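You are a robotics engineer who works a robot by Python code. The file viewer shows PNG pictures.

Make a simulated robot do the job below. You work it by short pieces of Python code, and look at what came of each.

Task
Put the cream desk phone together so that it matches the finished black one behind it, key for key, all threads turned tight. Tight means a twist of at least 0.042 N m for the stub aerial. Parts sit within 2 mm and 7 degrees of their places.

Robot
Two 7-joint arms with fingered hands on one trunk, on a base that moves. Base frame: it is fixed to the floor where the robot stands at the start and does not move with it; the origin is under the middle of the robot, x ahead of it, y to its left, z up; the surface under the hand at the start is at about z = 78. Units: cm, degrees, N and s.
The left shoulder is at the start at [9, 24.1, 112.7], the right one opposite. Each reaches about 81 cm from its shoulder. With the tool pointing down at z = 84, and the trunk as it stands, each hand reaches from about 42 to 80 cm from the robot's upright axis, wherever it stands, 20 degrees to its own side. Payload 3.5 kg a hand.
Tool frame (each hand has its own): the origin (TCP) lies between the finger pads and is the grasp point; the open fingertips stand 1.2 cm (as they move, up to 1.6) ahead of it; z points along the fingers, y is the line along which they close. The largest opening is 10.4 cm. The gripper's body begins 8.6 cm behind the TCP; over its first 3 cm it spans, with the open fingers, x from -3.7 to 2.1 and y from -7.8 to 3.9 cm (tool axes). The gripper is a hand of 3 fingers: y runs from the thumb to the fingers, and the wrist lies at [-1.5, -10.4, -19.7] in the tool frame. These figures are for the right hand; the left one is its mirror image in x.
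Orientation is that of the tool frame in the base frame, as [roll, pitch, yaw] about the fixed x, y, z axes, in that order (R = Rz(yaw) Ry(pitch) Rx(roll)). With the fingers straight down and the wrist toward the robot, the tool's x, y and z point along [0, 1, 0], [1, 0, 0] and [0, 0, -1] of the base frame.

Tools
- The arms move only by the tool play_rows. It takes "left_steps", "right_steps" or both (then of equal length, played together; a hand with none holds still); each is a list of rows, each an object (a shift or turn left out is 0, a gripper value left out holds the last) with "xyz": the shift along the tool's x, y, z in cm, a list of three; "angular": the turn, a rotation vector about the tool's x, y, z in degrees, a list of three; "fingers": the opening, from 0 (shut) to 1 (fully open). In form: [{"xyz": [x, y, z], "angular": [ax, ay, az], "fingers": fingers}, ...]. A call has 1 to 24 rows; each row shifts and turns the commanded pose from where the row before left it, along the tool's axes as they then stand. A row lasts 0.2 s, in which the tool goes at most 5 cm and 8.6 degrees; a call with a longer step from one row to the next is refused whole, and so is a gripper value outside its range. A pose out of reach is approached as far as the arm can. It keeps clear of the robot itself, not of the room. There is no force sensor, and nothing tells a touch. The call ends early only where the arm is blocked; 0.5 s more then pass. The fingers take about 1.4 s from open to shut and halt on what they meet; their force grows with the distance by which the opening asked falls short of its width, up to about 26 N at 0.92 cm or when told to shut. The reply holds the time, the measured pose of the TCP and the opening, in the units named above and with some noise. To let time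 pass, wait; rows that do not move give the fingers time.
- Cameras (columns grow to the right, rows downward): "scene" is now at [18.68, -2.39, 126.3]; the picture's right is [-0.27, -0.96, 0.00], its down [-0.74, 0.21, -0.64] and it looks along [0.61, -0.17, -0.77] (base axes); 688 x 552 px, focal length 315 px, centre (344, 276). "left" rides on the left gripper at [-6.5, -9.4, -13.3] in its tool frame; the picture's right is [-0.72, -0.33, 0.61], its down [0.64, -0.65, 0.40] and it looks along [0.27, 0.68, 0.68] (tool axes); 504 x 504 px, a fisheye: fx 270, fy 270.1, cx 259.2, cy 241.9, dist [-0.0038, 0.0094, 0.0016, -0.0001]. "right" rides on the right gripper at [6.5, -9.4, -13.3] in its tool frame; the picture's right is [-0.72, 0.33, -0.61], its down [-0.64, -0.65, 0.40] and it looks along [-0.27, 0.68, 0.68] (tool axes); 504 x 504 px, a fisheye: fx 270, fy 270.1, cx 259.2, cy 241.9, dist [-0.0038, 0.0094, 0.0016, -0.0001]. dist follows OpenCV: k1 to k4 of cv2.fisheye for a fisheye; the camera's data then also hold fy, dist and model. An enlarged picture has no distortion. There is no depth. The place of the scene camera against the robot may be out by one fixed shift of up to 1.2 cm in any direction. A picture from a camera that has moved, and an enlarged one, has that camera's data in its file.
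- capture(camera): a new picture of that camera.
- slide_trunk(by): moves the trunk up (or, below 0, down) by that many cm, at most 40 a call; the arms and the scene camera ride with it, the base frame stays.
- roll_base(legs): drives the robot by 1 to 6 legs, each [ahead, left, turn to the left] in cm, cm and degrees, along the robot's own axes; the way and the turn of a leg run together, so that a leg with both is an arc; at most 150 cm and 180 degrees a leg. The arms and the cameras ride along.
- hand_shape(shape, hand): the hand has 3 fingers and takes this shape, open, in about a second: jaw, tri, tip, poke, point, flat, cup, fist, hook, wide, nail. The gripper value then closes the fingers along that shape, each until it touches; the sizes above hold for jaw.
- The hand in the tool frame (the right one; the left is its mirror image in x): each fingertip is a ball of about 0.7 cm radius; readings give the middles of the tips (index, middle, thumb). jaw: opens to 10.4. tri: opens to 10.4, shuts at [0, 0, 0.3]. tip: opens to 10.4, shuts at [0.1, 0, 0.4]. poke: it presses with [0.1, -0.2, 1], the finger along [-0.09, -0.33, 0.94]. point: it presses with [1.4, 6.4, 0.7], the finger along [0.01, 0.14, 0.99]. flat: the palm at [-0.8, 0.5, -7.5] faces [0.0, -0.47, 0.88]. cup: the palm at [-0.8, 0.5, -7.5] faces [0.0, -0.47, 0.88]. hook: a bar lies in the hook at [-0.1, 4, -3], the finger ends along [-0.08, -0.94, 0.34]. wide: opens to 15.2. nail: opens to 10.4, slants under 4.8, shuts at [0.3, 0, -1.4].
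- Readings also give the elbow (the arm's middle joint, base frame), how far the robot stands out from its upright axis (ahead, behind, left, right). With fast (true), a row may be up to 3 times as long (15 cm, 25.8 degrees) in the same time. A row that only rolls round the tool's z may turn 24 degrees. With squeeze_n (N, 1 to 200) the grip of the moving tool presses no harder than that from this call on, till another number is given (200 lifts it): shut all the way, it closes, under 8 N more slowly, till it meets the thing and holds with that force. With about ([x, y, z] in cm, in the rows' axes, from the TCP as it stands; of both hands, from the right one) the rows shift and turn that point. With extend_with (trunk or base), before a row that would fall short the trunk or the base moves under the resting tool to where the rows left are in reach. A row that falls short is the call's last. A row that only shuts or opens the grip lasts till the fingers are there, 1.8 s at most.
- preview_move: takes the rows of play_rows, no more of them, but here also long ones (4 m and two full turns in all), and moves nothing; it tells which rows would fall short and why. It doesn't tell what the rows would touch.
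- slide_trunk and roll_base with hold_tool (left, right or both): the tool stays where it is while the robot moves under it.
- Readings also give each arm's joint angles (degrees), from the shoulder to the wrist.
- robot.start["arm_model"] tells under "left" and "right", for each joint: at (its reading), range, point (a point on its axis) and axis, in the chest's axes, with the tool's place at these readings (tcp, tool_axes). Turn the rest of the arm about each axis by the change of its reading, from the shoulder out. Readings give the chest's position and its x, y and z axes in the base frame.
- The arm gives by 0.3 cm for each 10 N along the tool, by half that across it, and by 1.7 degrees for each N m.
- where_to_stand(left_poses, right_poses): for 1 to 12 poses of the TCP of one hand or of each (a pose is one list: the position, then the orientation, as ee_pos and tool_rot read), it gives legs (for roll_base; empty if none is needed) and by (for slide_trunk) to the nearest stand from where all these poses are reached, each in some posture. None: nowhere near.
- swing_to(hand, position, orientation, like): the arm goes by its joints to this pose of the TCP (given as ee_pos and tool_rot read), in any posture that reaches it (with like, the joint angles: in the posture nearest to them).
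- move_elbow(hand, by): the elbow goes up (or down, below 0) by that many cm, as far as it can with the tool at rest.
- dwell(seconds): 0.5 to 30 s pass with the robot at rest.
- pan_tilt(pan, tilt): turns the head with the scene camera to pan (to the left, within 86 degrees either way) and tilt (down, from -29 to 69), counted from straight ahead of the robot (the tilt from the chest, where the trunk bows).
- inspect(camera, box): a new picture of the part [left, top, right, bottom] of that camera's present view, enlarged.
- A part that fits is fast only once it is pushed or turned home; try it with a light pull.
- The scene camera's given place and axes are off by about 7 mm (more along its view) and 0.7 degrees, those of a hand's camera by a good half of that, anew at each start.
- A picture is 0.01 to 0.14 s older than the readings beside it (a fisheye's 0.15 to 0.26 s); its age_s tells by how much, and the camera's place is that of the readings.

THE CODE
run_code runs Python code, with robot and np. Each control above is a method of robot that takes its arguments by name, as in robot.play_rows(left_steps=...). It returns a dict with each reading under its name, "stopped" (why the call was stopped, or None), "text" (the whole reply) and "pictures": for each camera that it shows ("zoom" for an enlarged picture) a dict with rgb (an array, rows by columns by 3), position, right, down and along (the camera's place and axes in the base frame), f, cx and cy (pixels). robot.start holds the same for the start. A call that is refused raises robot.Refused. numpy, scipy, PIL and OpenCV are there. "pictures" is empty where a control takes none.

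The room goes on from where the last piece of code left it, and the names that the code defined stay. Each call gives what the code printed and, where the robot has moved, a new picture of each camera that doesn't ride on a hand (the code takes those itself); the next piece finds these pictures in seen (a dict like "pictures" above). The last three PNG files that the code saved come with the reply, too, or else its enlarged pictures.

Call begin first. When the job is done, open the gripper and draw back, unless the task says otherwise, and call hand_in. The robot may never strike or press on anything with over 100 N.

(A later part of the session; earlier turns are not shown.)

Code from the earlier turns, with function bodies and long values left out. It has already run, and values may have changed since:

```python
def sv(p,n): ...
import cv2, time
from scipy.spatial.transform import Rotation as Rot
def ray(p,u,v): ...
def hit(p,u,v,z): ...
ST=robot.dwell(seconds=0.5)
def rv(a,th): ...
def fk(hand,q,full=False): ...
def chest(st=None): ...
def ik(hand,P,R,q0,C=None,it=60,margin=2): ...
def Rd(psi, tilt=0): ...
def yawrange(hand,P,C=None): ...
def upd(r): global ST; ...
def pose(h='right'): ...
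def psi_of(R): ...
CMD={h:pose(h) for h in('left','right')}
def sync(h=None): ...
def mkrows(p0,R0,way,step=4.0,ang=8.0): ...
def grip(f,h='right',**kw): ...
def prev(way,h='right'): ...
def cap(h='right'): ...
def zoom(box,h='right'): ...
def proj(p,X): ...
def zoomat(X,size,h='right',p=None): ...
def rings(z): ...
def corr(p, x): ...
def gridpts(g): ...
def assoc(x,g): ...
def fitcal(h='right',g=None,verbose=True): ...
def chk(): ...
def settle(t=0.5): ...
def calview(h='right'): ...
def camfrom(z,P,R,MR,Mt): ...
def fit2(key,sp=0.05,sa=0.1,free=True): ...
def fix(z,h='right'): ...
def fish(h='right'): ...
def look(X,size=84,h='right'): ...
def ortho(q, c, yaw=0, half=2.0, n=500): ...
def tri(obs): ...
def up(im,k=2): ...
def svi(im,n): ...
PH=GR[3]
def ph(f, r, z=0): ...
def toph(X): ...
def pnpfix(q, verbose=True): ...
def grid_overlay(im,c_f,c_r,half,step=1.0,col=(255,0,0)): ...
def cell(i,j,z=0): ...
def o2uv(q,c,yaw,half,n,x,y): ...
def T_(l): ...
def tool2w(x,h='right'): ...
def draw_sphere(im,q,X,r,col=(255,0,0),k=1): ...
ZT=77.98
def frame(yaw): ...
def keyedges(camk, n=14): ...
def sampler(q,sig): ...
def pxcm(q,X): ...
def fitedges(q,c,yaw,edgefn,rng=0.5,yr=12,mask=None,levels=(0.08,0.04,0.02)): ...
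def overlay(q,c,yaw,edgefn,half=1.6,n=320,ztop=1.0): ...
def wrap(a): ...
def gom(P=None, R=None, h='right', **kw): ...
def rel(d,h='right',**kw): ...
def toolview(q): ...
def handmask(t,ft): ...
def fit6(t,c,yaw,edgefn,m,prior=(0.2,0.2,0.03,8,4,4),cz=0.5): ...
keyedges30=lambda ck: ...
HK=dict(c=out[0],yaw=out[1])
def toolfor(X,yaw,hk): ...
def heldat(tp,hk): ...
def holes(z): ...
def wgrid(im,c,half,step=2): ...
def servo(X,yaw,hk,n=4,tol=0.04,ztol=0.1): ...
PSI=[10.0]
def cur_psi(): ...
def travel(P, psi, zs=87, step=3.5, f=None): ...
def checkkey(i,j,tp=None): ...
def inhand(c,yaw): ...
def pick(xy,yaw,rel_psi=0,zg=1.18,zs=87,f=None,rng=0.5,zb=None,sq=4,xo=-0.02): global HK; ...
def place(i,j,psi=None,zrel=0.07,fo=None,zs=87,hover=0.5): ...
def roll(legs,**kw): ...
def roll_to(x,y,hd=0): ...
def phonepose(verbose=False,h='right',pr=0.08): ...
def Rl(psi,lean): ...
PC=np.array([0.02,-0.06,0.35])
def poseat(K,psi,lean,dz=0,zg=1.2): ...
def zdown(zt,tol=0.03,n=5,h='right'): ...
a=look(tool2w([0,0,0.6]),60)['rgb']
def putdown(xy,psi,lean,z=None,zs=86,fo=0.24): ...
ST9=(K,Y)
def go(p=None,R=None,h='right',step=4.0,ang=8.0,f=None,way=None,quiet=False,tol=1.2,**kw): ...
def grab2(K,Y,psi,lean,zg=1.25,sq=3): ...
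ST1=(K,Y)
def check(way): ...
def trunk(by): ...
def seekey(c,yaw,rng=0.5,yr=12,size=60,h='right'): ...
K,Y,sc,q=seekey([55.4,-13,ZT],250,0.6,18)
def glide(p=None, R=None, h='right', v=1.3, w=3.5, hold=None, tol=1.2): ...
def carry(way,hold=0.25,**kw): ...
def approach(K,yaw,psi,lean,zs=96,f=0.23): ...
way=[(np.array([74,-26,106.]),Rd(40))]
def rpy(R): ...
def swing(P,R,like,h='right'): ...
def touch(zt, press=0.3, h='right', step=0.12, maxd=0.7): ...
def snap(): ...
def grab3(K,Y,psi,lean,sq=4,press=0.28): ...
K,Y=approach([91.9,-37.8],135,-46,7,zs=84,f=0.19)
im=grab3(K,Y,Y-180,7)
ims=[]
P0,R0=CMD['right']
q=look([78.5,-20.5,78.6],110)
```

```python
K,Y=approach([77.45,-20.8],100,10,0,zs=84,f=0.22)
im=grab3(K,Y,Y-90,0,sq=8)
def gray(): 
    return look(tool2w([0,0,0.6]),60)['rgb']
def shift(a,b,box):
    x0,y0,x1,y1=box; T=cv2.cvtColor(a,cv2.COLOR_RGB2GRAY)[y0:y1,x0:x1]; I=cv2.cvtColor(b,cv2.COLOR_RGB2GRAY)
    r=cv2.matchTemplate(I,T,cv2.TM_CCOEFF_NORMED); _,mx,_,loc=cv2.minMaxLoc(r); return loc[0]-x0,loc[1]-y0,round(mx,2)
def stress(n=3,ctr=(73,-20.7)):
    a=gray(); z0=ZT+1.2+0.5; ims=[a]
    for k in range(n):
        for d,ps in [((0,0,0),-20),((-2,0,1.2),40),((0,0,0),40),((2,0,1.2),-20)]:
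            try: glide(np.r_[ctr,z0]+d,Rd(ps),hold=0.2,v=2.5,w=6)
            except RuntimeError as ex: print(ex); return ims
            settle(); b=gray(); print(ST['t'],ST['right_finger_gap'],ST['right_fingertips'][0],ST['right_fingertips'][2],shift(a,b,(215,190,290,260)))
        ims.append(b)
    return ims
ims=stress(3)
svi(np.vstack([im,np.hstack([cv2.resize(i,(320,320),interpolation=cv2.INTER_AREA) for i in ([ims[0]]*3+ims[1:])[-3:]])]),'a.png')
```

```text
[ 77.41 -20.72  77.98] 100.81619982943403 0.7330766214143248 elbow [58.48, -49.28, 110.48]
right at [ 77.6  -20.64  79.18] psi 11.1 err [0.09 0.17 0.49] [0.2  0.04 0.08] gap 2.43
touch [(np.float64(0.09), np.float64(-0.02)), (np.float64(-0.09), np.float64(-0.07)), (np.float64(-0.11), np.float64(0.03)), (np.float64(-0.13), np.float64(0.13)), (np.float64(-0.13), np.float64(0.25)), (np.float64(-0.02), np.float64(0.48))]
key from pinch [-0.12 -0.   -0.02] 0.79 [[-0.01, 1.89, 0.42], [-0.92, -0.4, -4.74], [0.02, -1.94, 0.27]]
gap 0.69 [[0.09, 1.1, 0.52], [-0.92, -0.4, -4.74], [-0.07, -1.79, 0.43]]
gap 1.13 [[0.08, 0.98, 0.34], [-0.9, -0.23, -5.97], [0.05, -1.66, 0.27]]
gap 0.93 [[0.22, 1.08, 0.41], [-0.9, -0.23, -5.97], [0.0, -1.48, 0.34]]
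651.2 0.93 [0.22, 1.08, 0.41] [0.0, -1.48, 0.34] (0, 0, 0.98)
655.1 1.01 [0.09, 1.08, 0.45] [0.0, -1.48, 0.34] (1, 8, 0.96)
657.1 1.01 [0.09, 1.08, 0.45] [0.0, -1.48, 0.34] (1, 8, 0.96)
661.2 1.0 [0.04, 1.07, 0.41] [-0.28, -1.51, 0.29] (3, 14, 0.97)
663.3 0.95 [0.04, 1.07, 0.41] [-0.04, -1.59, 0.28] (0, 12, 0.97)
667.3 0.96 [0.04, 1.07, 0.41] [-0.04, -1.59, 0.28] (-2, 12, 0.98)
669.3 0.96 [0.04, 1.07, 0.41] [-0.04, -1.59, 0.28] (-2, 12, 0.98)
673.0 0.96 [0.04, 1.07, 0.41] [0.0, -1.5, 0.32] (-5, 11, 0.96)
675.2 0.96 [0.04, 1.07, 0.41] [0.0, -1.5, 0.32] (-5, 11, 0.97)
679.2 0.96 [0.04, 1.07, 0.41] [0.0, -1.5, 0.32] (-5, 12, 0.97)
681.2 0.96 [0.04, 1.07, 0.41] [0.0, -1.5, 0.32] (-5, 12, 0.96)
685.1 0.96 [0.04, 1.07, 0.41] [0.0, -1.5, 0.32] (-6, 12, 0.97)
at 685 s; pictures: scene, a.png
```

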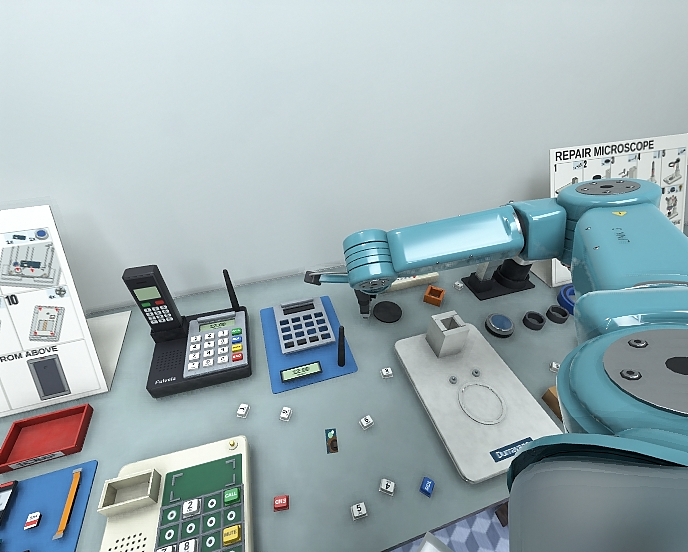

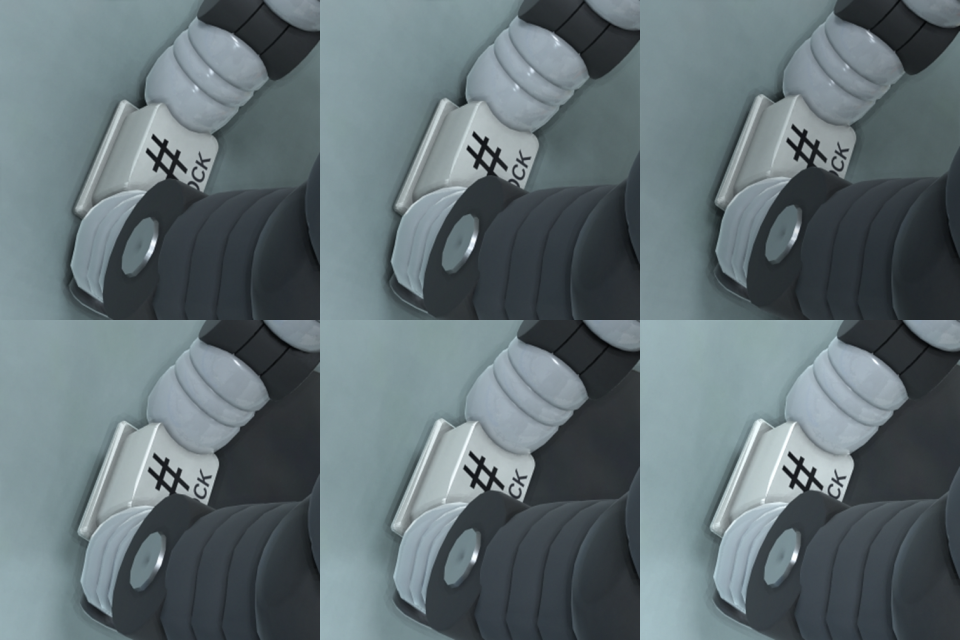

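```python
def putdown2(xy,psi,lean,fo=0.19,zrel=1.2):
    R=Rl(psi,lean); P=np.r_[xy,ZT+zrel]-np.r_[(R@PC)[:2],0]
    carry([(P+[0,0,0.7],R)]); settle(); a=snap()
    gom(P,None,step=0.25); settle(); print('down at',pose()[0])
    grip(fo); rel([0,0,2.8],step=0.8); rel(Rd(psi)@[-0.6,0.5,0]); settle(); return a
def touch(zt,press=0.2,h='right',step=0.12,maxd=0.6):
    gom(np.r_[pose(h)[0][:2],zt+0.5],None,h=h,step=0.4); settle(); log=[]
    e0=[]
    for i in range(2):
        rel([0,0,-0.17],h=h); settle(); e0.append(pose(h)[0][2]-CMD[h][0][2])
    e0=np.mean(e0); zs=[]
    for i in range(10):
        rel([0,0,-step],h=h); settle(); z=pose(h)[0][2]; lag=z-CMD[h][0][2]-e0; log.append('%.2f/%.2f'%(z-zt,lag)); zs.append(z)
        if (lag>press and i>1) or CMD[h][0][2]+e0<zt-maxd: break
    print('touch',' '.join(log))
    return np.mean(zs[-2:]),e0
def grab3(K,Y,psi,lean,sq=2):
    gom(*poseat(K,psi,lean,0.8,1.25),step=0.8); settle()
    K,Y,sc,q=seekey(K,Y,0.2,0); Pt,Rt=poseat(K,psi,lean,0,1.25)
    gom(Pt+[0,0,0.5],pose()[1],step=0.8); settle(); zc,e0=touch(Pt[2]-0.05)
    rel([0,0,zc-e0-CMD['right'][0][2]+0.02]); settle()
    K,Y,sc,q=seekey(K,Y,0.1,0); P,R=pose(); print('key from pinch',R.T@(K+[0,0,0.9]-P)-PC,round(sc,2),ST['right_fingertips'])
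    grip(0,squeeze_n=sq); settle(1); a=snap()
    rel([0,0,0.2],step=0.1); settle(1); print('gap',ST['right_finger_gap'],ST['right_fingertips']); b=snap()
    glide(CMD['right'][0]+[0,0,0.8],v=0.8); settle(1); print('gap',ST['right_finger_gap'],ST['right_fingertips'])
    return np.hstack([a,b,snap()])
putdown2([73,-20.5],70,0,fo=0.22); PSI[0]=70
K,Y=approach([73,-20.5],160,-20,0,zs=83,f=0.18)
im=grab3(K,Y,Y-180,0,sq=2)
ims=stress(3)
svi(np.vstack([im,np.hstack([cv2.resize(i,(320,320),interpolation=cv2.INTER_AREA) for i in ([ims[0]]*3+ims[1:])[-3:]])]),'a.png')
```

```text
[ 73.09 -20.56  79.78] 0.96 [0.04, 1.07, 0.41] [0.0, -1.5, 0.32]
down at [ 72.99 -20.56  79.33]
gap 2.55 [[0.05, 1.81, 0.43], [-0.76, -0.47, -5.0], [-0.04, -2.04, 0.25]]
[ 73.01 -20.53  77.98] 162.64909463292022 0.7541881815479149 elbow [60.94, -45.95, 107.36]
touch 0.04/0.07 0.03/0.18 0.11/0.38
key from pinch [-0.11 -0.03  0.07] 0.81 [[-0.02, 1.65, 0.39], [-0.87, -0.32, -4.67], [0.01, -1.68, 0.24]]
gap 0.72 [[0.1, 1.16, 0.44], [-0.9, -0.36, -4.94], [0.07, -1.34, 0.26]]
gap 0.76 [[0.1, 1.16, 0.44], [-0.9, -0.36, -4.94], [0.07, -1.34, 0.26]]
gap 0.76 [[0.1, 1.16, 0.44], [-0.9, -0.36, -4.94], [0.07, -1.34, 0.26]]
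721.1 0.76 [0.1, 1.16, 0.44] [0.07, -1.34, 0.26] (0, 0, 1.0)
725.1 0.76 [0.1, 1.16, 0.44] [0.07, -1.34, 0.26] (0, 0, 0.99)
727.0 0.76 [0.1, 1.16, 0.44] [0.07, -1.34, 0.26] (0, 0, 0.98)
731.2 0.76 [0.1, 1.16, 0.44] [0.07, -1.34, 0.26] (-1, 0, 1.0)
733.2 0.76 [0.1, 1.16, 0.44] [0.07, -1.34, 0.26] (-1, 0, 1.0)
737.2 0.76 [0.1, 1.16, 0.44] [0.07, -1.34, 0.26] (-2, 0, 0.98)
739.2 0.76 [0.1, 1.16, 0.44] [0.07, -1.34, 0.26] (-2, 0, 0.98)
743.3 0.76 [0.1, 1.16, 0.44] [0.07, -1.34, 0.26] (-2, 0, 0.99)
745.4 0.76 [0.1, 1.16, 0.44] [0.07, -1.34, 0.26] (-2, 0, 0.99)
749.5 0.76 [0.1, 1.16, 0.44] [0.07, -1.34, 0.26] (-3, 1, 0.98)
751.4 0.76 [0.1, 1.16, 0.44] [0.07, -1.34, 0.26] (-3, 1, 0.98)
755.5 0.76 [0.1, 1.16, 0.44] [0.07, -1.34, 0.26] (-3, 1, 0.98)
at 755 s; pictures: scene, a.png
```

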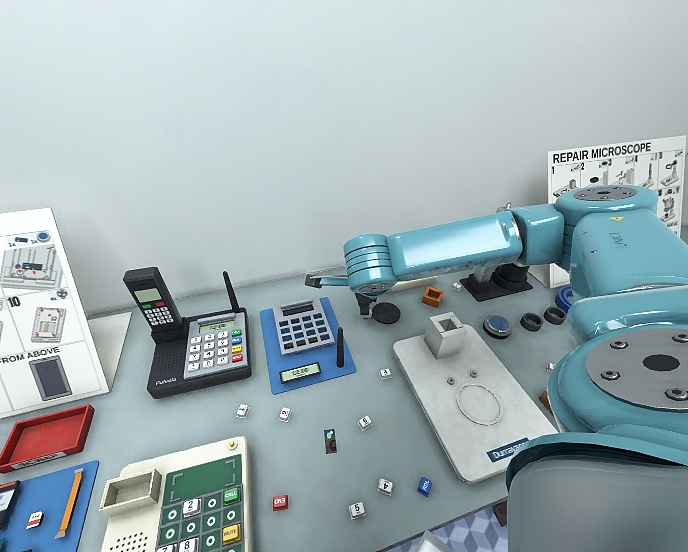

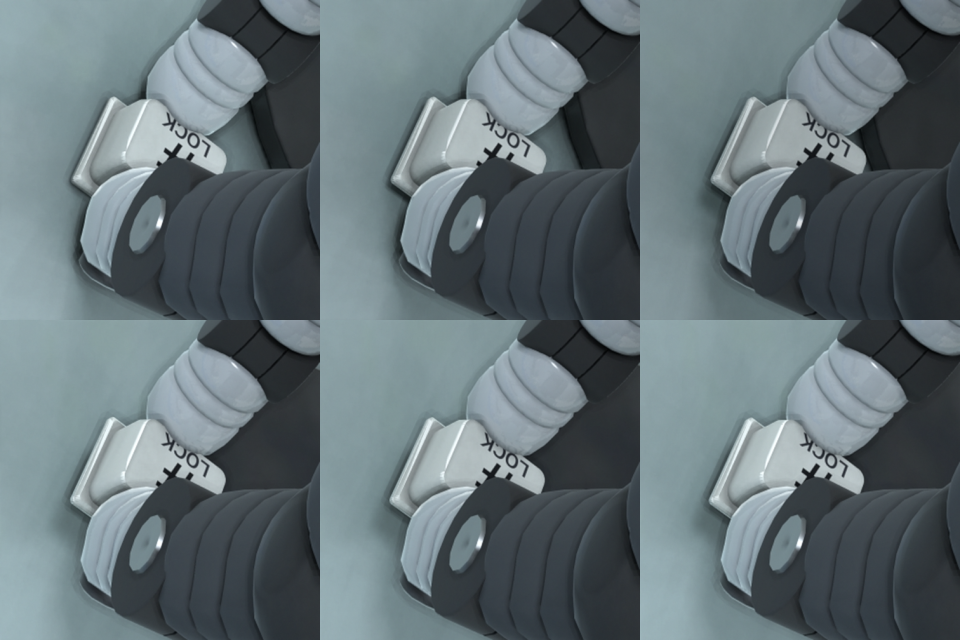

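```python
carry([(np.array([71,-20.7,80.]),Rd(30)),(np.array([67.5,-20.7,80.]),Rd(70))],v=2,w=5)
a=putdown2([67.5,-20.7],70,0); PSI[0]=70
K,Y,sc,q=seekey([67.5,-20.7,ZT],250,0.6,18); print(K,Y,sc); STH=(K,Y); svi(np.hstack([a,overlay(q,K,Y,keyedges)]),'b.png')
way=[(np.array([70,-21,88.]),Rl(70,0)),(np.array([76,-25,92.]),Rl(50,0)),(np.array([80,-36,93.]),Rl(28,-20))]; check(way); go(way=way); PSI[0]=28
K,Y=approach([82.45,-43.0],126,28,-20,zs=92,f=0.22)
sv(look([78,-43,88],170,'scene'),'c.png')
```

```text
[ 70.87 -21.03  79.82] 0.76 [0.1, 1.16, 0.44] [0.07, -1.34, 0.26]
   [ 67.46 -21.02  79.81] 0.76 [0.1, 1.16, 0.44] [0.07, -1.34, 0.26]
   [ 67.59 -20.88  79.75] 0.76 [0.1, 1.16, 0.44] [0.07, -1.34, 0.26]
right at [ 67.33 -20.89  79.27] psi 69.8 err [-0.17 -0.47 -0.05] [ 0.16  0.15 -0.2 ] gap 0.95
down at [ 67.33 -20.88  79.27]
gap 1.94 [[0.01, 1.39, 0.39], [-0.9, -0.41, -5.11], [-0.01, -1.86, 0.32]]
right at [ 67.42 -20.8   81.83] psi 69.8 err [-0.08 -0.38 -0.29] [ 0.04  0.41 -0.2 ] gap 2.14
[ 67.45 -20.79  77.98] 252.34685997430805 0.7583284018153236
right at [ 79.92 -36.28  92.7 ] psi 27.7 err [-0.08 -0.28 -0.3 ] [ 0.13  0.18 -0.33] gap 2.13
right at [ 82.49 -43.18  81.58] psi 27.8 err [ 0.03 -0.3  -0.39] [ 0.09  0.26 -0.17] gap 2.33
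[ 82.49 -43.01  77.98] 125.17695076812223 0.6817000611862614 elbow [51.35, -54.21, 117.68]
at 773 s; pictures: scene, b.png, a.png, c.png
```

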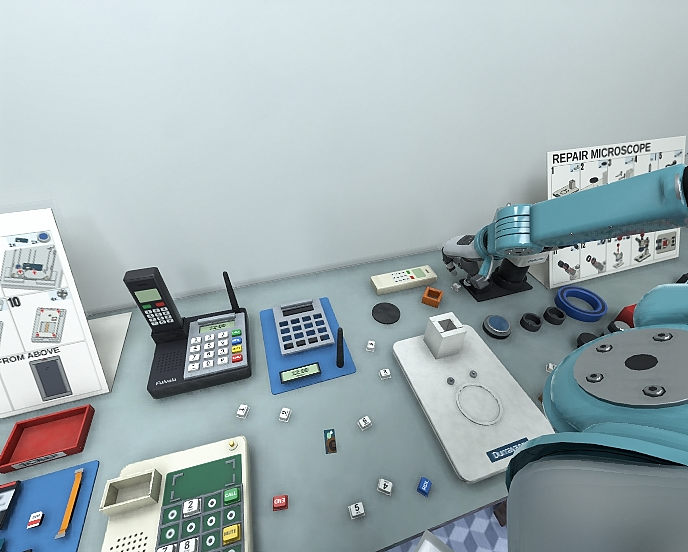

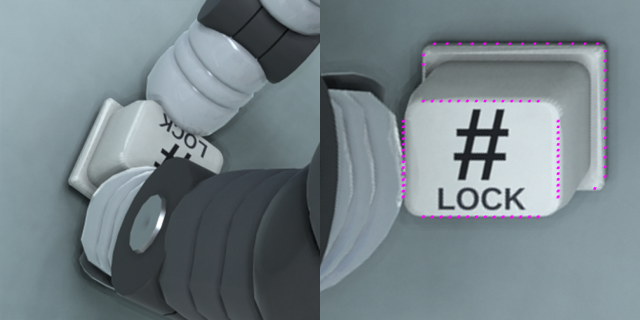

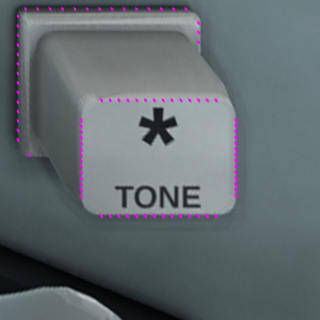

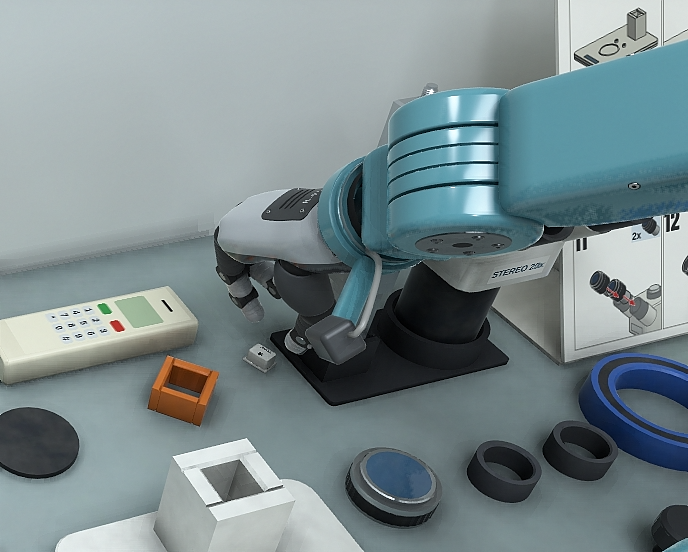

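```python
im=grab3(K,Y,30,-20); svi(im,'a.png')
```

```text
right at [ 82.67 -43.13  79.59] psi 30.0 err [ 0.06 -0.41 -0.32] [ 0.22  0.02 -0.26] gap 2.33
right at [ 82.66 -43.09  79.46] psi 30.2 err [ 0.05 -0.37 -0.49] [ 0.17  0.1  -0.1 ] gap 2.33
right at [ 82.57 -43.1   79.54] psi 30.2 err [-0.04 -0.38 -0.24] [ 0.17  0.1  -0.1 ] gap 2.33
touch 0.07/0.03 0.09/0.18 0.13/0.34
key from pinch [-0.02  0.15  0.07] 0.7 [[-0.02, 1.87, 0.39], [-0.95, -0.45, -4.71], [0.02, -1.97, 0.29]]
gap 0.79 [[-0.09, 1.31, 0.51], [-0.95, -0.45, -4.71], [0.08, -1.51, 0.24]]
right at [ 82.53 -43.14  79.37] psi 30.1 err [-0.08 -0.42 -0.42] [ 0.17  0.1  -0.2 ] gap 1.3
gap 1.3 [[-0.01, 1.3, 0.36], [-0.92, -0.4, -5.04], [0.08, -1.51, 0.24]]
right at [ 82.52 -43.04  80.1 ] psi 30.1 err [-0.09 -0.32 -0.49] [ 0.17  0.1  -0.2 ] gap 1.4
gap 1.33 [[-0.03, 1.32, 0.43], [-0.92, -0.21, -5.11], [-0.01, -1.58, 0.28]]
at 789 s; pictures: scene, a.png
```

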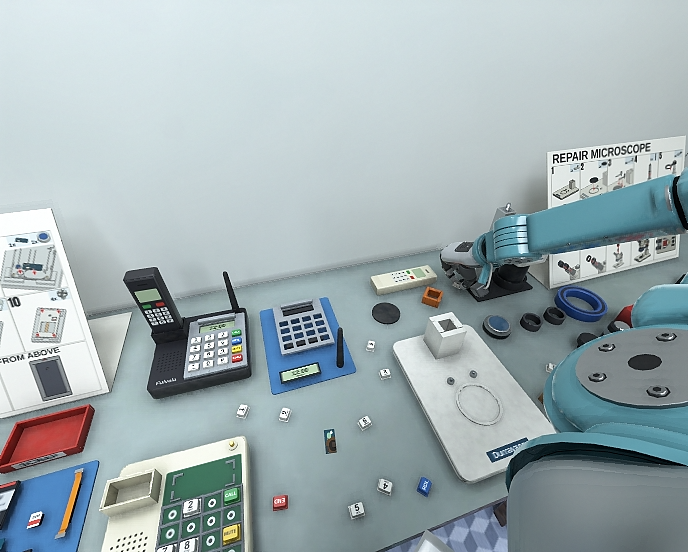

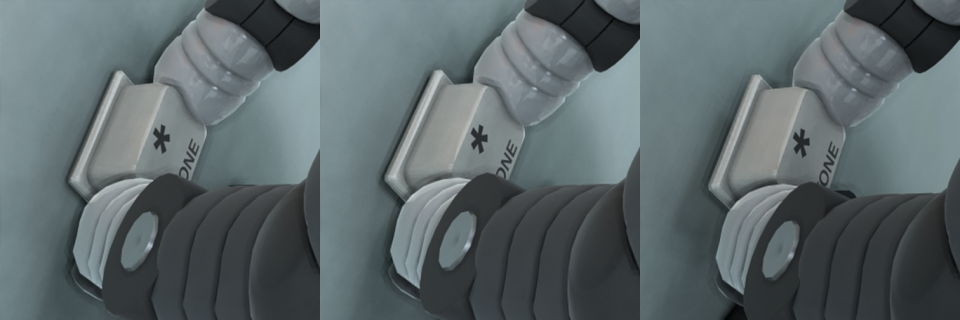

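```python
sync(); P0,R0=CMD['right']
carry([(P0+[-1,1,2.0],R0),(np.array([75,-41,83.5]),Rl(30,-20)),(np.array([74.5,-28,83.5]),Rl(25,-20)),(np.array([73.5,-20.7,81]),Rl(10,-20))],v=2,w=5)
a=putdown2([73.5,-20.5],10,-20,fo=0.22,zrel=1.3); PSI[0]=10
K,Y,sc,q=seekey([73.5,-20.5,ZT],102,0.6,18); print(K,Y,sc); STS=(K,Y); svi(np.hstack([a,overlay(q,K,Y,keyedges)]),'b.png')
go(np.array([78,-24,90.]),Rd(12)); settle()
qa=look([85,-31,79],170)
go(np.array([86,-30,88.]),Rd(12)); settle()
qb=look([85,-31,79],240); sv(qa,'a.png'); sv(qb,'c.png')
```

```text
[ 81.51 -42.07  82.22] 1.06 [0.03, 1.26, 0.52] [0.02, -1.49, 0.29]
   [ 75.03 -41.19  83.59] 1.06 [0.03, 1.26, 0.52] [0.02, -1.49, 0.29]
   [ 74.45 -28.09  83.64] 1.06 [0.03, 1.26, 0.52] [0.02, -1.49, 0.29]
   [ 73.41 -20.8   81.07] 1.05 [0.03, 1.26, 0.52] [0.02, -1.49, 0.29]
   [ 73.65 -20.43  80.08] 1.22 [0.17, 1.2, 0.46] [-0.09, -1.67, 0.37]
down at [ 73.35 -20.42  79.27]
gap 1.93 [[-0.08, 1.67, 0.39], [-0.91, -0.39, -5.07], [0.03, -1.77, 0.27]]
[ 73.06 -20.43  77.98] 105.36046188888068 0.7199848654574917
right at [ 77.93 -24.1   90.02] psi 12.1 err [-0.07 -0.1   0.02] [-0.31  0.04  0.1 ] gap 2.53
right at [ 86.07 -30.19  87.94] psi 11.9 err [ 0.07 -0.19 -0.06] [-0.29 -0.06 -0.1 ] gap 2.53
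at 808 s; pictures: scene, b.png, a.png, c.png
```

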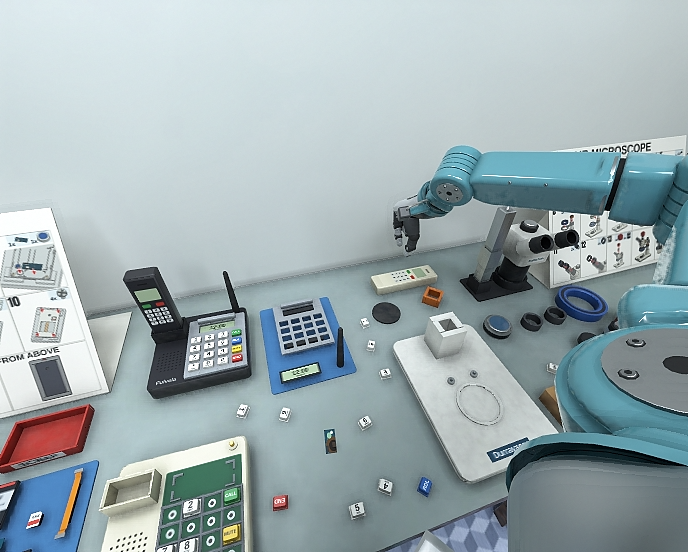

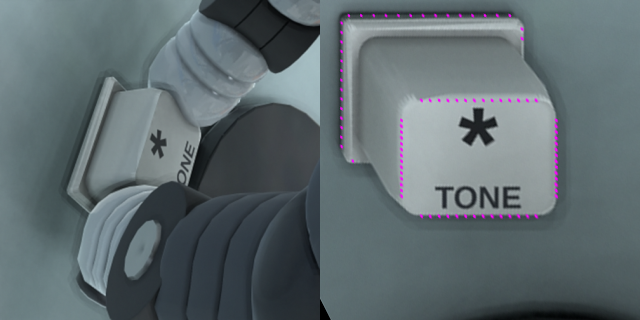

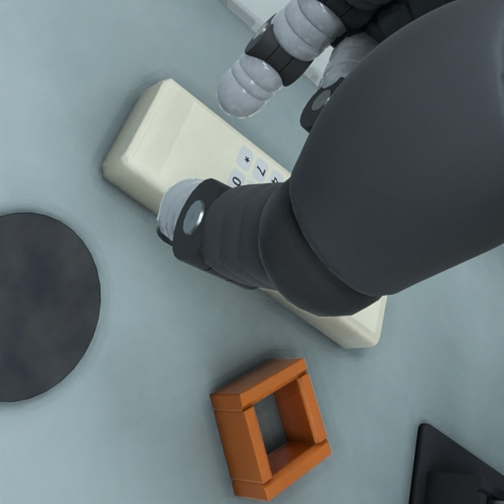

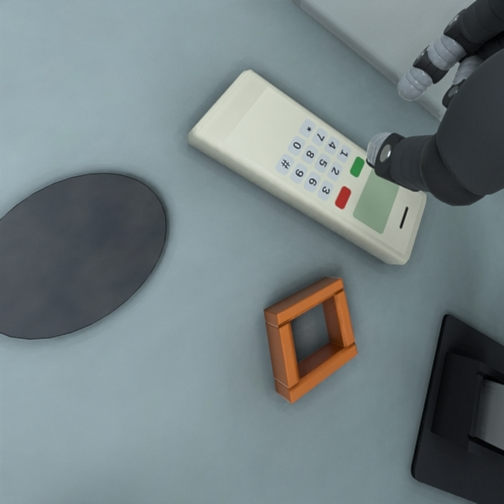

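```python
way=[(np.array([80,-30,95.]),Rd(0)),(np.array([69,-48,95.]),Rd(-20)),(np.array([66,-55,93.]),Rd(-20))]; check(way); go(way=way); PSI[0]=-20; settle()
qa=look([60,-51.5,79],170)
svi(wgrid(ortho(qa,[60,-52,79],0,9,720),[60,-52],9),'a.png'); sv(qa,'b.png'); print(ST['right_elbow'],qa['position'])
```

```text
Traceback (most recent call last):
  File "code80", line 1, in <module>
    way=[(np.array([80,-30,95.]),Rd(0)),(np.array([69,-48,95.]),Rd(-20)),(np.array([66,-55,93.]),Rd(-20))]; check(way); go(way=way); PSI[0]=-20; settle()
                                                                                                            ~~~~~^^^^^
  File "code61", line 3, in check
    if 'every row' not in t: raise RuntimeError(t)
                             ^^^^^^^^^^^^^^^^^^^^^
RuntimeError: right hand would fall short: row 3 (row 3: joint 2, 6 at its end (1 is at the shoulder); short by 2.0 cm and 0.0 degrees; another posture of the arm reaches the last pose; with extend_with the robot looks for a place from which the rows are in reach)
right fingertips at the last pose, as now bent (base frame): [[67.8, -55.6, 92.7], [65.4, -55.7, 97.9], [64.3, -54.3, 92.8]]
at 808 s; pictures: scene
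```

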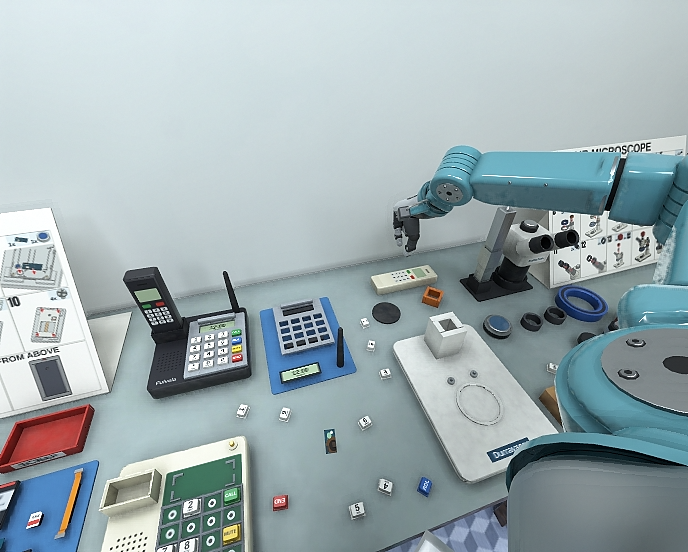

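```python
way=[(np.array([80,-26,98.]),Rd(20)),(np.array([65,-8,102.]),Rd(45))]; check(way); go(way=way)
roll_to(8,-14,44); roll([[0,0,-44]]); PSI[0]=0; print(cur_psi(),pose()[0])
upd(robot.pan_tilt(pan=-15,tilt=45))
way=[(np.array([65,-55,93.]),Rd(0))]; check(way); go(way=way); settle()
qa=look([60,-51.5,79],170)
svi(wgrid(ortho(qa,[60,-52,79],0,9,720),[60,-52],9),'a.png'); print(ST['right_elbow'],qa['position'])
```

```text
right at [ 64.96  -8.   102.01] psi 45.2 err [-0.04  0.    0.01] [-0.07 -0.07  0.2 ] gap 2.53
base [8.17, -14.12, 44.2] stands out [50.0, 24.0, 58.8, 59.2] trunk [-20.5, 54.9]
base [8.02, -13.87, -0.8] stands out [50.0, 24.0, 58.8, 59.2] trunk [-20.5, 54.9]
0.4000000000000057 [ 53.11 -43.59 101.93]
right at [ 65.11 -55.11  93.25] psi -0.0 err [ 0.11 -0.11  0.25] [-0.  -0.1 -0. ] gap 2.53
[28.73, -66.27, 107.67] [ 56.08 -48.62 106.3 ]
at 818 s; pictures: scene, a.png
```

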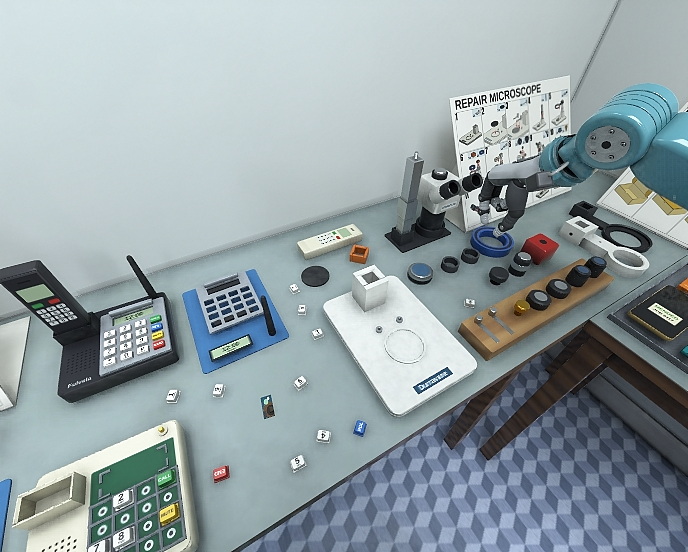

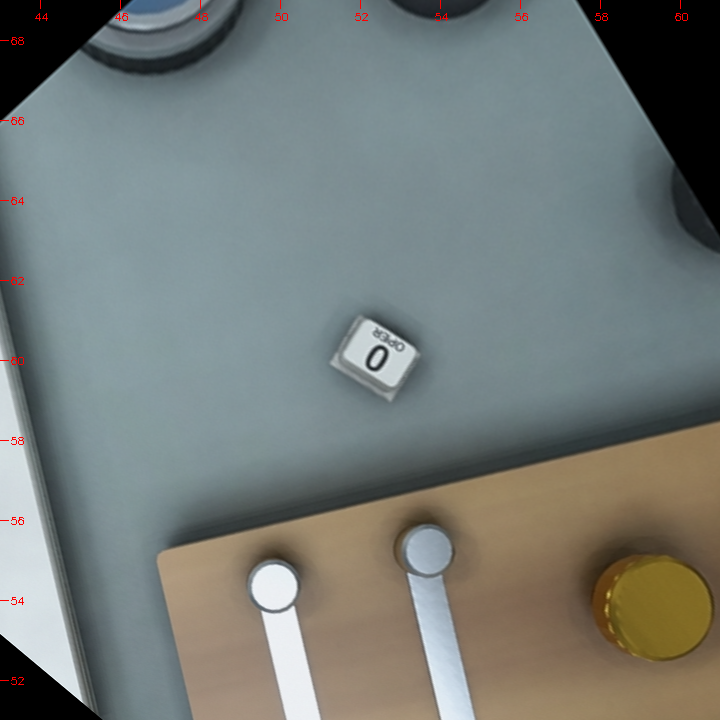

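```python
K,Y=approach([60.25,-52.5],147,57,0,zs=92,f=0.22)
im=grab3(K,Y,Y-90,0); svi(im,'b.png')
sync(); P0,R0=CMD['right']
carry([(P0+[0,0.5,3.2],R0),(np.array([57,-42,83.]),Rd(40)),(np.array([52,-27,82.5]),Rd(10)),(np.array([49,-22.5,81]),Rd(-10))],v=2,w=5)
a=putdown2([49,-22.5],-10,0,fo=0.22,zrel=1.24); PSI[0]=-10
K,Y,sc,q=seekey([49,-22.5,ZT],80,0.6,18); print(K,Y,sc); ST0=(K,Y); svi(np.hstack([a,overlay(q,K,Y,keyedges)]),'a.png')
```

```text
[ 60.1  -52.64  77.98] 147.69510595462071 0.7540055872255584 elbow [28.25, -66.0, 104.3]
right at [ 60.34 -52.42  79.21] psi 57.5 err [0.13 0.01 0.46] [ 0.14  0.03 -0.2 ] gap 2.38
touch 0.17/0.14 0.00/0.09 -0.03/0.18 0.04/0.37
key from pinch [0.02 0.14 0.06] 0.77 [[0.03, 1.78, 0.41], [-0.81, -0.44, -4.75], [0.01, -1.99, 0.34]]
gap 1.39 [[-0.07, 1.16, 0.36], [-0.76, -0.24, -4.98], [-0.03, -1.52, 0.3]]
gap 1.4 [[-0.01, 1.27, 0.31], [-0.8, -0.37, -5.1], [-0.03, -1.52, 0.3]]
gap 1.4 [[-0.01, 1.27, 0.31], [-0.8, -0.37, -5.1], [-0.03, -1.52, 0.3]]
   [ 60.22 -52.1   83.48] 1.4 [-0.01, 1.27, 0.31] [-0.03, -1.52, 0.3]
   [ 57.13 -41.9   83.07] 1.4 [0.02, 1.21, 0.45] [-0.03, -1.52, 0.3]
   [ 52.06 -26.89  82.54] 1.39 [0.02, 1.21, 0.45] [-0.03, -1.52, 0.3]
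   [ 49.   -22.36  81.01] 1.39 [0.02, 1.21, 0.45] [-0.03, -1.52, 0.3]
   [ 49.   -22.39  79.87] 1.39 [0.02, 1.21, 0.45] [-0.03, -1.52, 0.3]
down at [ 49.09 -22.62  79.35]
gap 2.21 [[0.04, 1.77, 0.34], [-0.96, -0.34, -4.84], [0.01, -1.91, 0.23]]
[ 49.   -22.44  77.98] 81.69487755697844 0.7775745540633239
at 855 s; pictures: scene, b.png, a.png
```

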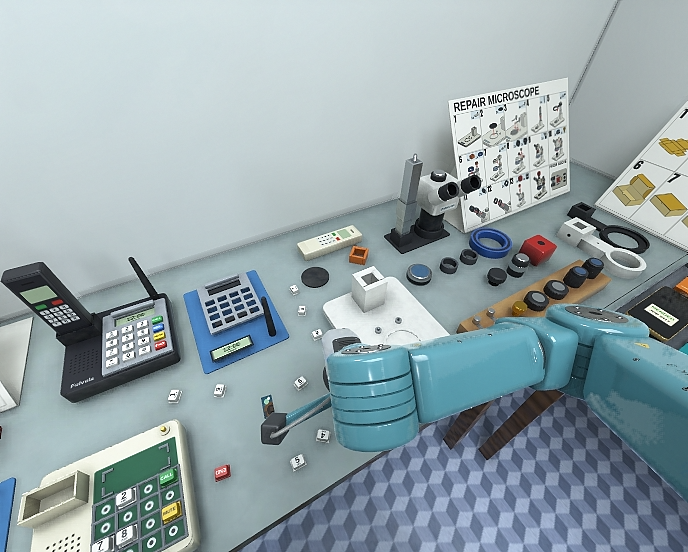

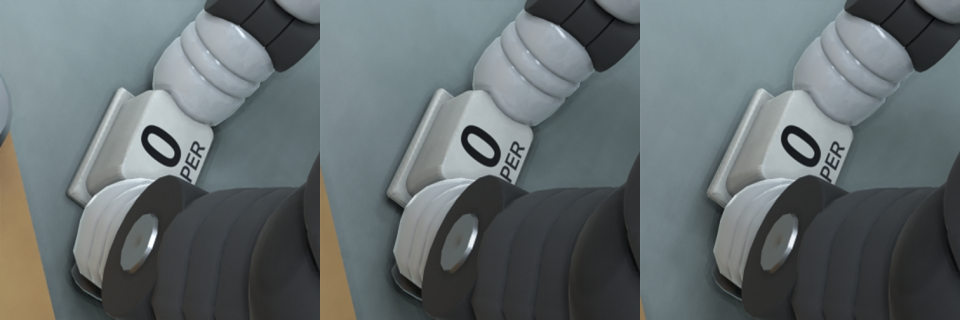

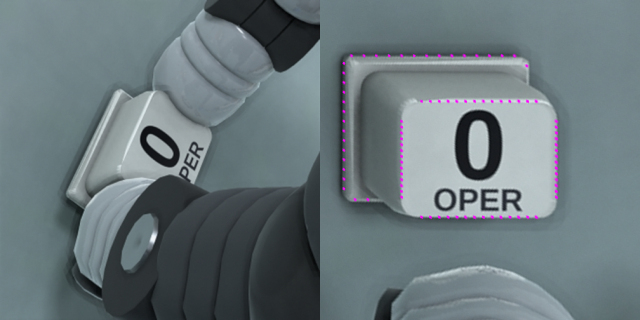

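```python
way=[(np.array([52,-23,89.]),Rd(-10)),(np.array([60,-22,89.]),Rd(10))]; check(way); go(way=way); PSI[0]=10
K,Y=approach(STS[0][:2],105,15,0,zs=89,f=0.22)
im=grab3(K,Y,Y-90,0); svi(im,'b.png')
sync(); P0,R0=CMD['right']
carry([(P0+[0,0,2.2],R0),(np.array([58,-20.5,82.]),Rd(10)),(np.array([55.4,-13,82]),Rd(0))],v=2,w=5)
a=putdown2([55.4,-13],0,0,fo=0.22,zrel=1.24); PSI[0]=0
K,Y,sc,q=seekey([55.4,-13,ZT],90,0.6,18); print(K,Y,sc); STS=(K,Y); svi(np.hstack([a,overlay(q,K,Y,keyedges)]),'a.png')
way=[(np.array([55,-15,90.]),Rd(0)),(np.array([54,-30,96.]),Rd(10))]; check(way); go(way=way)
roll_to(-5,15,0); upd(robot.pan_tilt(pan=-18,tilt=48)); PSI[0]=10; print(cur_psi(),ST['right_joint angles'])
```

```text
right at [ 59.96 -21.87  89.09] psi 10.2 err [-0.04  0.13  0.09] [0.2  0.04 0.2 ] gap 2.26
[ 73.13 -20.45  77.98] 105.55393806025543 0.7497673796221782 elbow [44.92, -45.14, 101.89]
touch -0.07/-0.10 -0.05/0.04 0.11/0.32
key from pinch [-0.02 -0.    0.07] 0.78 [[-0.03, 1.77, 0.48], [-0.91, -0.32, -4.75], [0.12, -2.06, 0.32]]
gap 0.62 [[0.08, 1.33, 0.58], [-0.91, -0.32, -4.75], [0.08, -1.51, 0.38]]
gap 1.29 [[0.07, 1.36, 0.34], [-0.78, -0.31, -5.16], [-0.02, -1.51, 0.26]]
gap 1.03 [[0.0, 1.4, 0.59], [-0.78, -0.31, -5.16], [-0.02, -1.51, 0.26]]
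   [ 73.14 -20.54  82.29] 1.03 [0.0, 1.4, 0.59] [-0.02, -1.51, 0.26]
   [ 58.13 -20.42  82.13] 1.07 [0.0, 1.4, 0.59] [-0.14, -1.5, 0.2]
   [ 55.23 -12.82  82.13] 1.15 [0.0, 1.4, 0.59] [0.02, -1.43, 0.26]
   [ 55.51 -12.77  80.11] 1.15 [0.0, 1.4, 0.59] [0.02, -1.43, 0.26]
down at [ 55.34 -13.14  79.27]
gap 2.25 [[0.02, 1.93, 0.42], [-0.78, -0.31, -5.16], [0.02, -2.03, 0.34]]
[ 55.31 -13.11  77.98] 91.5753513479913 0.7673414933054071
right at [ 54.25 -29.57  96.25] psi 9.9 err [0.25 0.43 0.25] [-0.03  0.2  -0.1 ] gap 2.34
base [-4.98, 14.3, -0.9] stands out [51.0, 24.0, 58.9, 52.0] trunk [-21.0, 54.4]
10.099999999999994 [93.8, 49.2, -69.9, 134.1, 60.6, -91.6, 68.9]
at 896 s; pictures: scene, b.png, a.png
```

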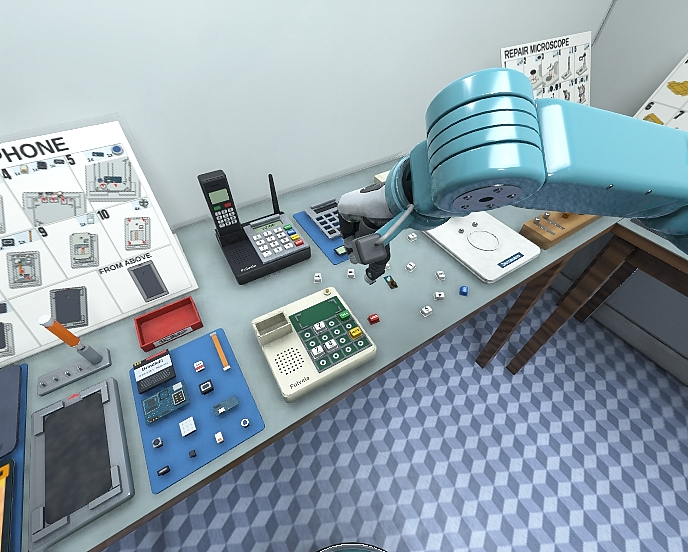

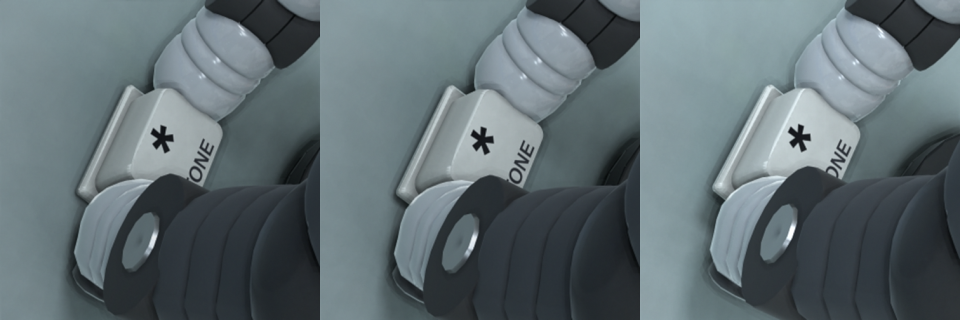

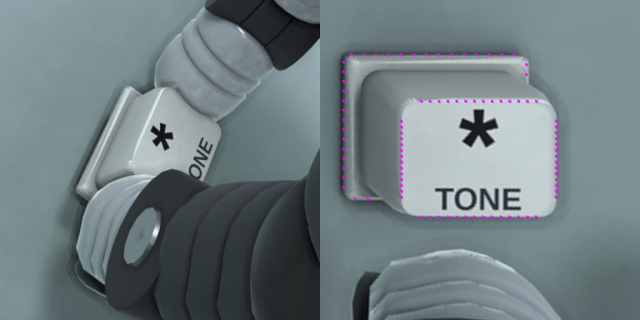

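```python
def pick(xy,yaw,rel_psi=0,zs=87,f=None,depth=1.22):
    global HK
    f=f or (0.19 if rel_psi%180==0 else 0.22)
    K=np.array([xy[0],xy[1],ZT]); psi=yaw+rel_psi
    p0=CMD['right'][0]; a0=cur_psi(); n=max(1,int(np.ceil(abs(psi-a0)/60)))
    check([(np.r_[p0[:2],zs]+(np.r_[K[:2],zs]-np.r_[p0[:2],zs])*i/n,Rd(a0+(psi-a0)*i/n)) for i in range(n+1)]+[(K+[0,0,1.2],Rd(psi))])
    travel(K+[0,0,4],psi,zs,f=f); settle()
    K,Y,sc,q=seekey(K,yaw,0.6,12); i1=overlay(q,K,Y,keyedges,n=300); print('key',K,round(Y,1),round(sc,2))
    if sc<0.5: svi(i1,'a.png'); raise RuntimeError('poor fit')
    grab3(K,Y,Y+rel_psi,0)
    out,im=inhand([-0.05,0.0,-depth],-rel_psi)
    HK=dict(c=out[0],yaw=out[1],gap=ST['right_finger_gap'],img=np.hstack([i1,im]),yaw0=-rel_psi,depth=depth)
    return HK['img']
def place(i,j,psi=10,zrel=0.15,fo=None,zs=84.3,hover=0.5,via=[]):
    X=cell(i,j,zrel+hover); Pt,Rt=toolfor(X,PH,HK); ps=psi+wrap(psi_of(Rt)-psi); assert abs(ps-psi)<20
    p0,R0=CMD['right']; a0=cur_psi(); n=max(1,int(np.ceil(abs(ps-a0)/70))); s=np.r_[p0[:2],zs]; e=np.r_[Pt[:2],zs]
    way=[(s,R0)]+[(np.r_[v[:2],zs],Rd(v[2])) for v in via]
    if via: s=way[-1][0]; a0=via[-1][2]; n=max(1,int(np.ceil(abs(ps-a0)/70)))
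    way+=[(s+(e-s)*k/n,Rd(a0+(ps-a0)*k/n)) for k in range(1,n+1)]
    check(way+[(Pt-[0,0,hover],Rt)])
    for P,R in way: glide(P,R,hold=0.25,v=2.5,w=6)
    PSI[0]=ps; settle()
    out,im0=inhand(np.r_[HK['c'][:2],-HK['depth']-0.01],HK['yaw0']); HK.update(c=out[0],yaw=out[1])
    if out[3]<0.35: svi(im0,'a.png'); raise RuntimeError('poor in-hand fit')
    tp=phonepose(); Pt,Rt=toolfor(X,PH,HK); Pc,Rc=CMD['right']; glide(Pc+Pt-tp[0]+[0,0,0.05],Rt@tp[1].T@Rc,v=0.6)
    tp,e=servo(X,PH,HK)
    if np.abs(e[:2]).max()>0.09 or ST['right_finger_gap']<0.3: raise RuntimeError('servo')
    if hover>0:
        rel([e[0]*0.5,e[1]*0.5,-hover+e[2]],step=0.17); settle(); tp=phonepose()
    print('at release',toph(heldat(tp,HK)[0])-toph(cell(i,j)))
    a=cv2.resize(look(tool2w([0,0,1.0]),60)['rgb'],(300,300),interpolation=cv2.INTER_AREA)
    grip(fo or (0.16 if abs(wrap(2*HK['yaw']))<90 else 0.2)); settle()
    rel([0,0,2.0],step=0.7); R=CMD['right'][1]; rel(R@[-1.5,1.5,-1.5]); settle()
    return np.hstack([im0,a,checkkey(i,j)])
travel(ph(4,0,8),10); settle(); phonepose(True)
i1=pick(ST1[0][:2],74,0); svi(i1,'a.png')
i2=place(0,0,zrel=0.28); svi(np.hstack([i1,i2]),'a.png')
```

```text
pnp [9, 45] [-0.02  0.08  0.07 -0.05  0.14 -0.06]
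key [56.3   1.18 77.98] 74.0 0.73
touch 0.23/0.02 0.06/-0.02 0.09/0.13 -0.01/0.15 -0.03/0.25
key from pinch [0.04 0.01 0.1 ] 0.75 [[-0.02, 1.66, 0.34], [-0.93, -0.46, -4.66], [-0.08, -1.79, 0.3]]
gap 0.1 [[0.08, 1.29, 0.64], [-0.93, -0.46, -4.66], [0.01, -1.18, 0.4]]
gap 0.47 [[0.07, 1.11, 0.51], [-0.93, -0.41, -4.98], [-0.07, -1.21, 0.32]]
gap 0.41 [[0.02, 1.08, 0.53], [-0.87, -0.4, -5.14], [-0.07, -1.21, 0.32]]
in hand [-0.07  0.18 -1.22] 0.7 [ 1.09 -1.31] 0.7 gap 0.41
in hand [-0.07  0.18 -1.23] 1.7 [ 0.73 -1.54] 0.72 gap 0.41
servo 3 err [ 0.05 -0.01  0.1 ] [-0.14 -0.2   0.17]
at release [-0.04 -0.01  0.33]
gap 1.87 [[0.05, 1.51, 0.36], [-0.86, -0.36, -4.74], [0.0, -1.65, 0.27]]
placed [0.02 0.01 0.  ] 0.0 0.75
at 936 s; pictures: scene, a.png
```

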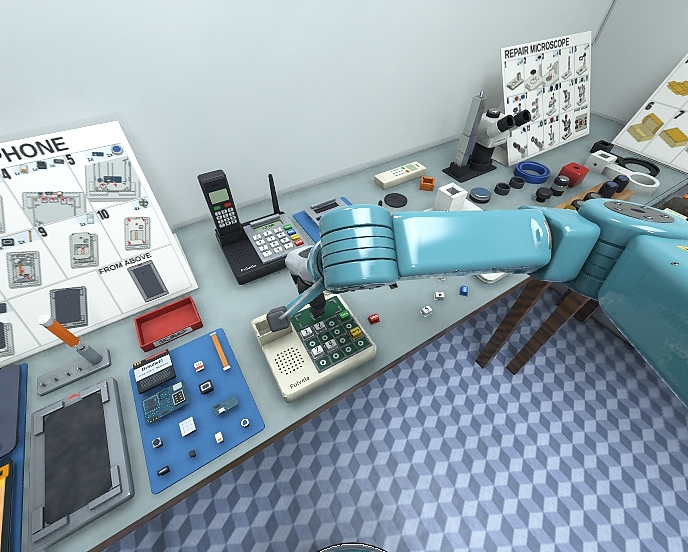

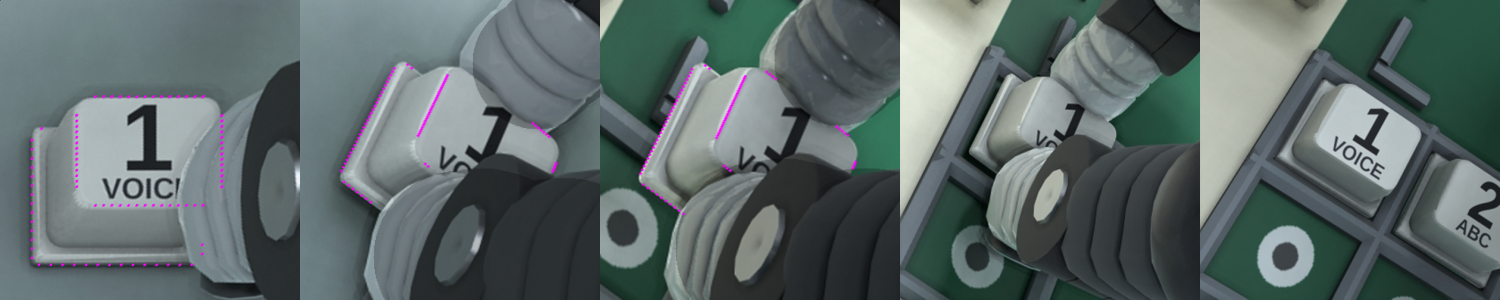

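```python
def tipdist(h='right'):
    ft=ST[h+'_fingertips']; return ft[0][1]-ft[2][1]
def glide(p=None,R=None,h='right',v=1.3,w=3.5,hold=None,tol=1.2):
    p0,R0=CMD[h]; p1=p0 if p is None else np.array(p,float); R1=R0 if R is None else R
    wv=Rot.from_matrix(R0.T@R1).as_rotvec(); L=max(np.linalg.norm(p1-p0)/v,np.degrees(np.linalg.norm(wv))/w)*np.pi/2
    ns=max(1,int(np.ceil(L/24))); n=int(np.clip(np.ceil(L/ns),min(6,np.ceil(2+3*L)),24))
    for k in range(ns):
        s=(k+(1-np.cos(np.pi*np.arange(1,n+1)/n))/2)/ns
        go(way=[(p0+(p1-p0)*t,R0@Rot.from_rotvec(wv*t).as_matrix()) for t in s],h=h,step=5,ang=8.6,quiet=True,tol=tol)
        if hold is not None and ST[h+'_finger_gap']<hold and tipdist(h)<1.5+hold: raise RuntimeError('lost it near %s'%pose(h)[0])
def findkey(xy,psi=10,half=3):
    travel(np.r_[xy,84.5]+Rd(psi)@[-1.5,2,0],psi); settle(); q=look(np.r_[xy,78.6],90)
    return wgrid(ortho(q,np.r_[xy,79],0,half,300),xy,half,1)
i1=pick(ST9[0][:2],72,0); svi(i1,'a.png')
i2=place(2,2); svi(np.hstack([i1,i2]),'a.png')
svi(findkey([60.7,-21.5]),'b.png')
```

```text
key [55.24 -5.51 77.98] 72.3 0.72
touch 0.11/0.07 0.13/0.21 -0.02/0.18 0.06/0.38
key from pinch [ 0.01 -0.01 -0.01] 0.76 [[0.02, 1.82, 0.47], [-0.77, -0.33, -4.76], [0.04, -1.76, 0.32]]
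gap 0.82 [[0.07, 1.03, 0.38], [-0.82, -0.33, -5.02], [0.0, -1.36, 0.29]]
gap 0.82 [[0.07, 1.03, 0.38], [-0.82, -0.33, -5.02], [0.0, -1.36, 0.29]]
gap 0.82 [[0.07, 1.03, 0.38], [-0.82, -0.33, -5.02], [0.0, -1.36, 0.29]]
in hand [-0.24  0.11 -1.22] 1.1 [ 0.88 -0.27] 0.72 gap 0.82
Traceback (most recent call last):
  File "code85", line 15, in <module>
    i2=place(2,2); svi(np.hstack([i1,i2]),'a.png')
  File "code84", line 21, in place
    for P,R in way: glide(P,R,hold=0.25,v=2.5,w=6)
                    ~~~~~^^^^^^^^^^^^^^^^^^^^^^^^^
  File "code85", line 10, in glide
    if hold is not None and ST[h+'_finger_gap']<hold and tipdist(h)<1.5+hold: raise RuntimeError('lost it near %s'%pose(h)[0])
                                                                              ^^^^^^^^^^^^^^^^^^^^^^^^^^^^^^^^^^^^^^^^^^^^^^^^
RuntimeError: lost it near [55.45 -5.46 84.37]
at 958 s; pictures: scene, a.png
```

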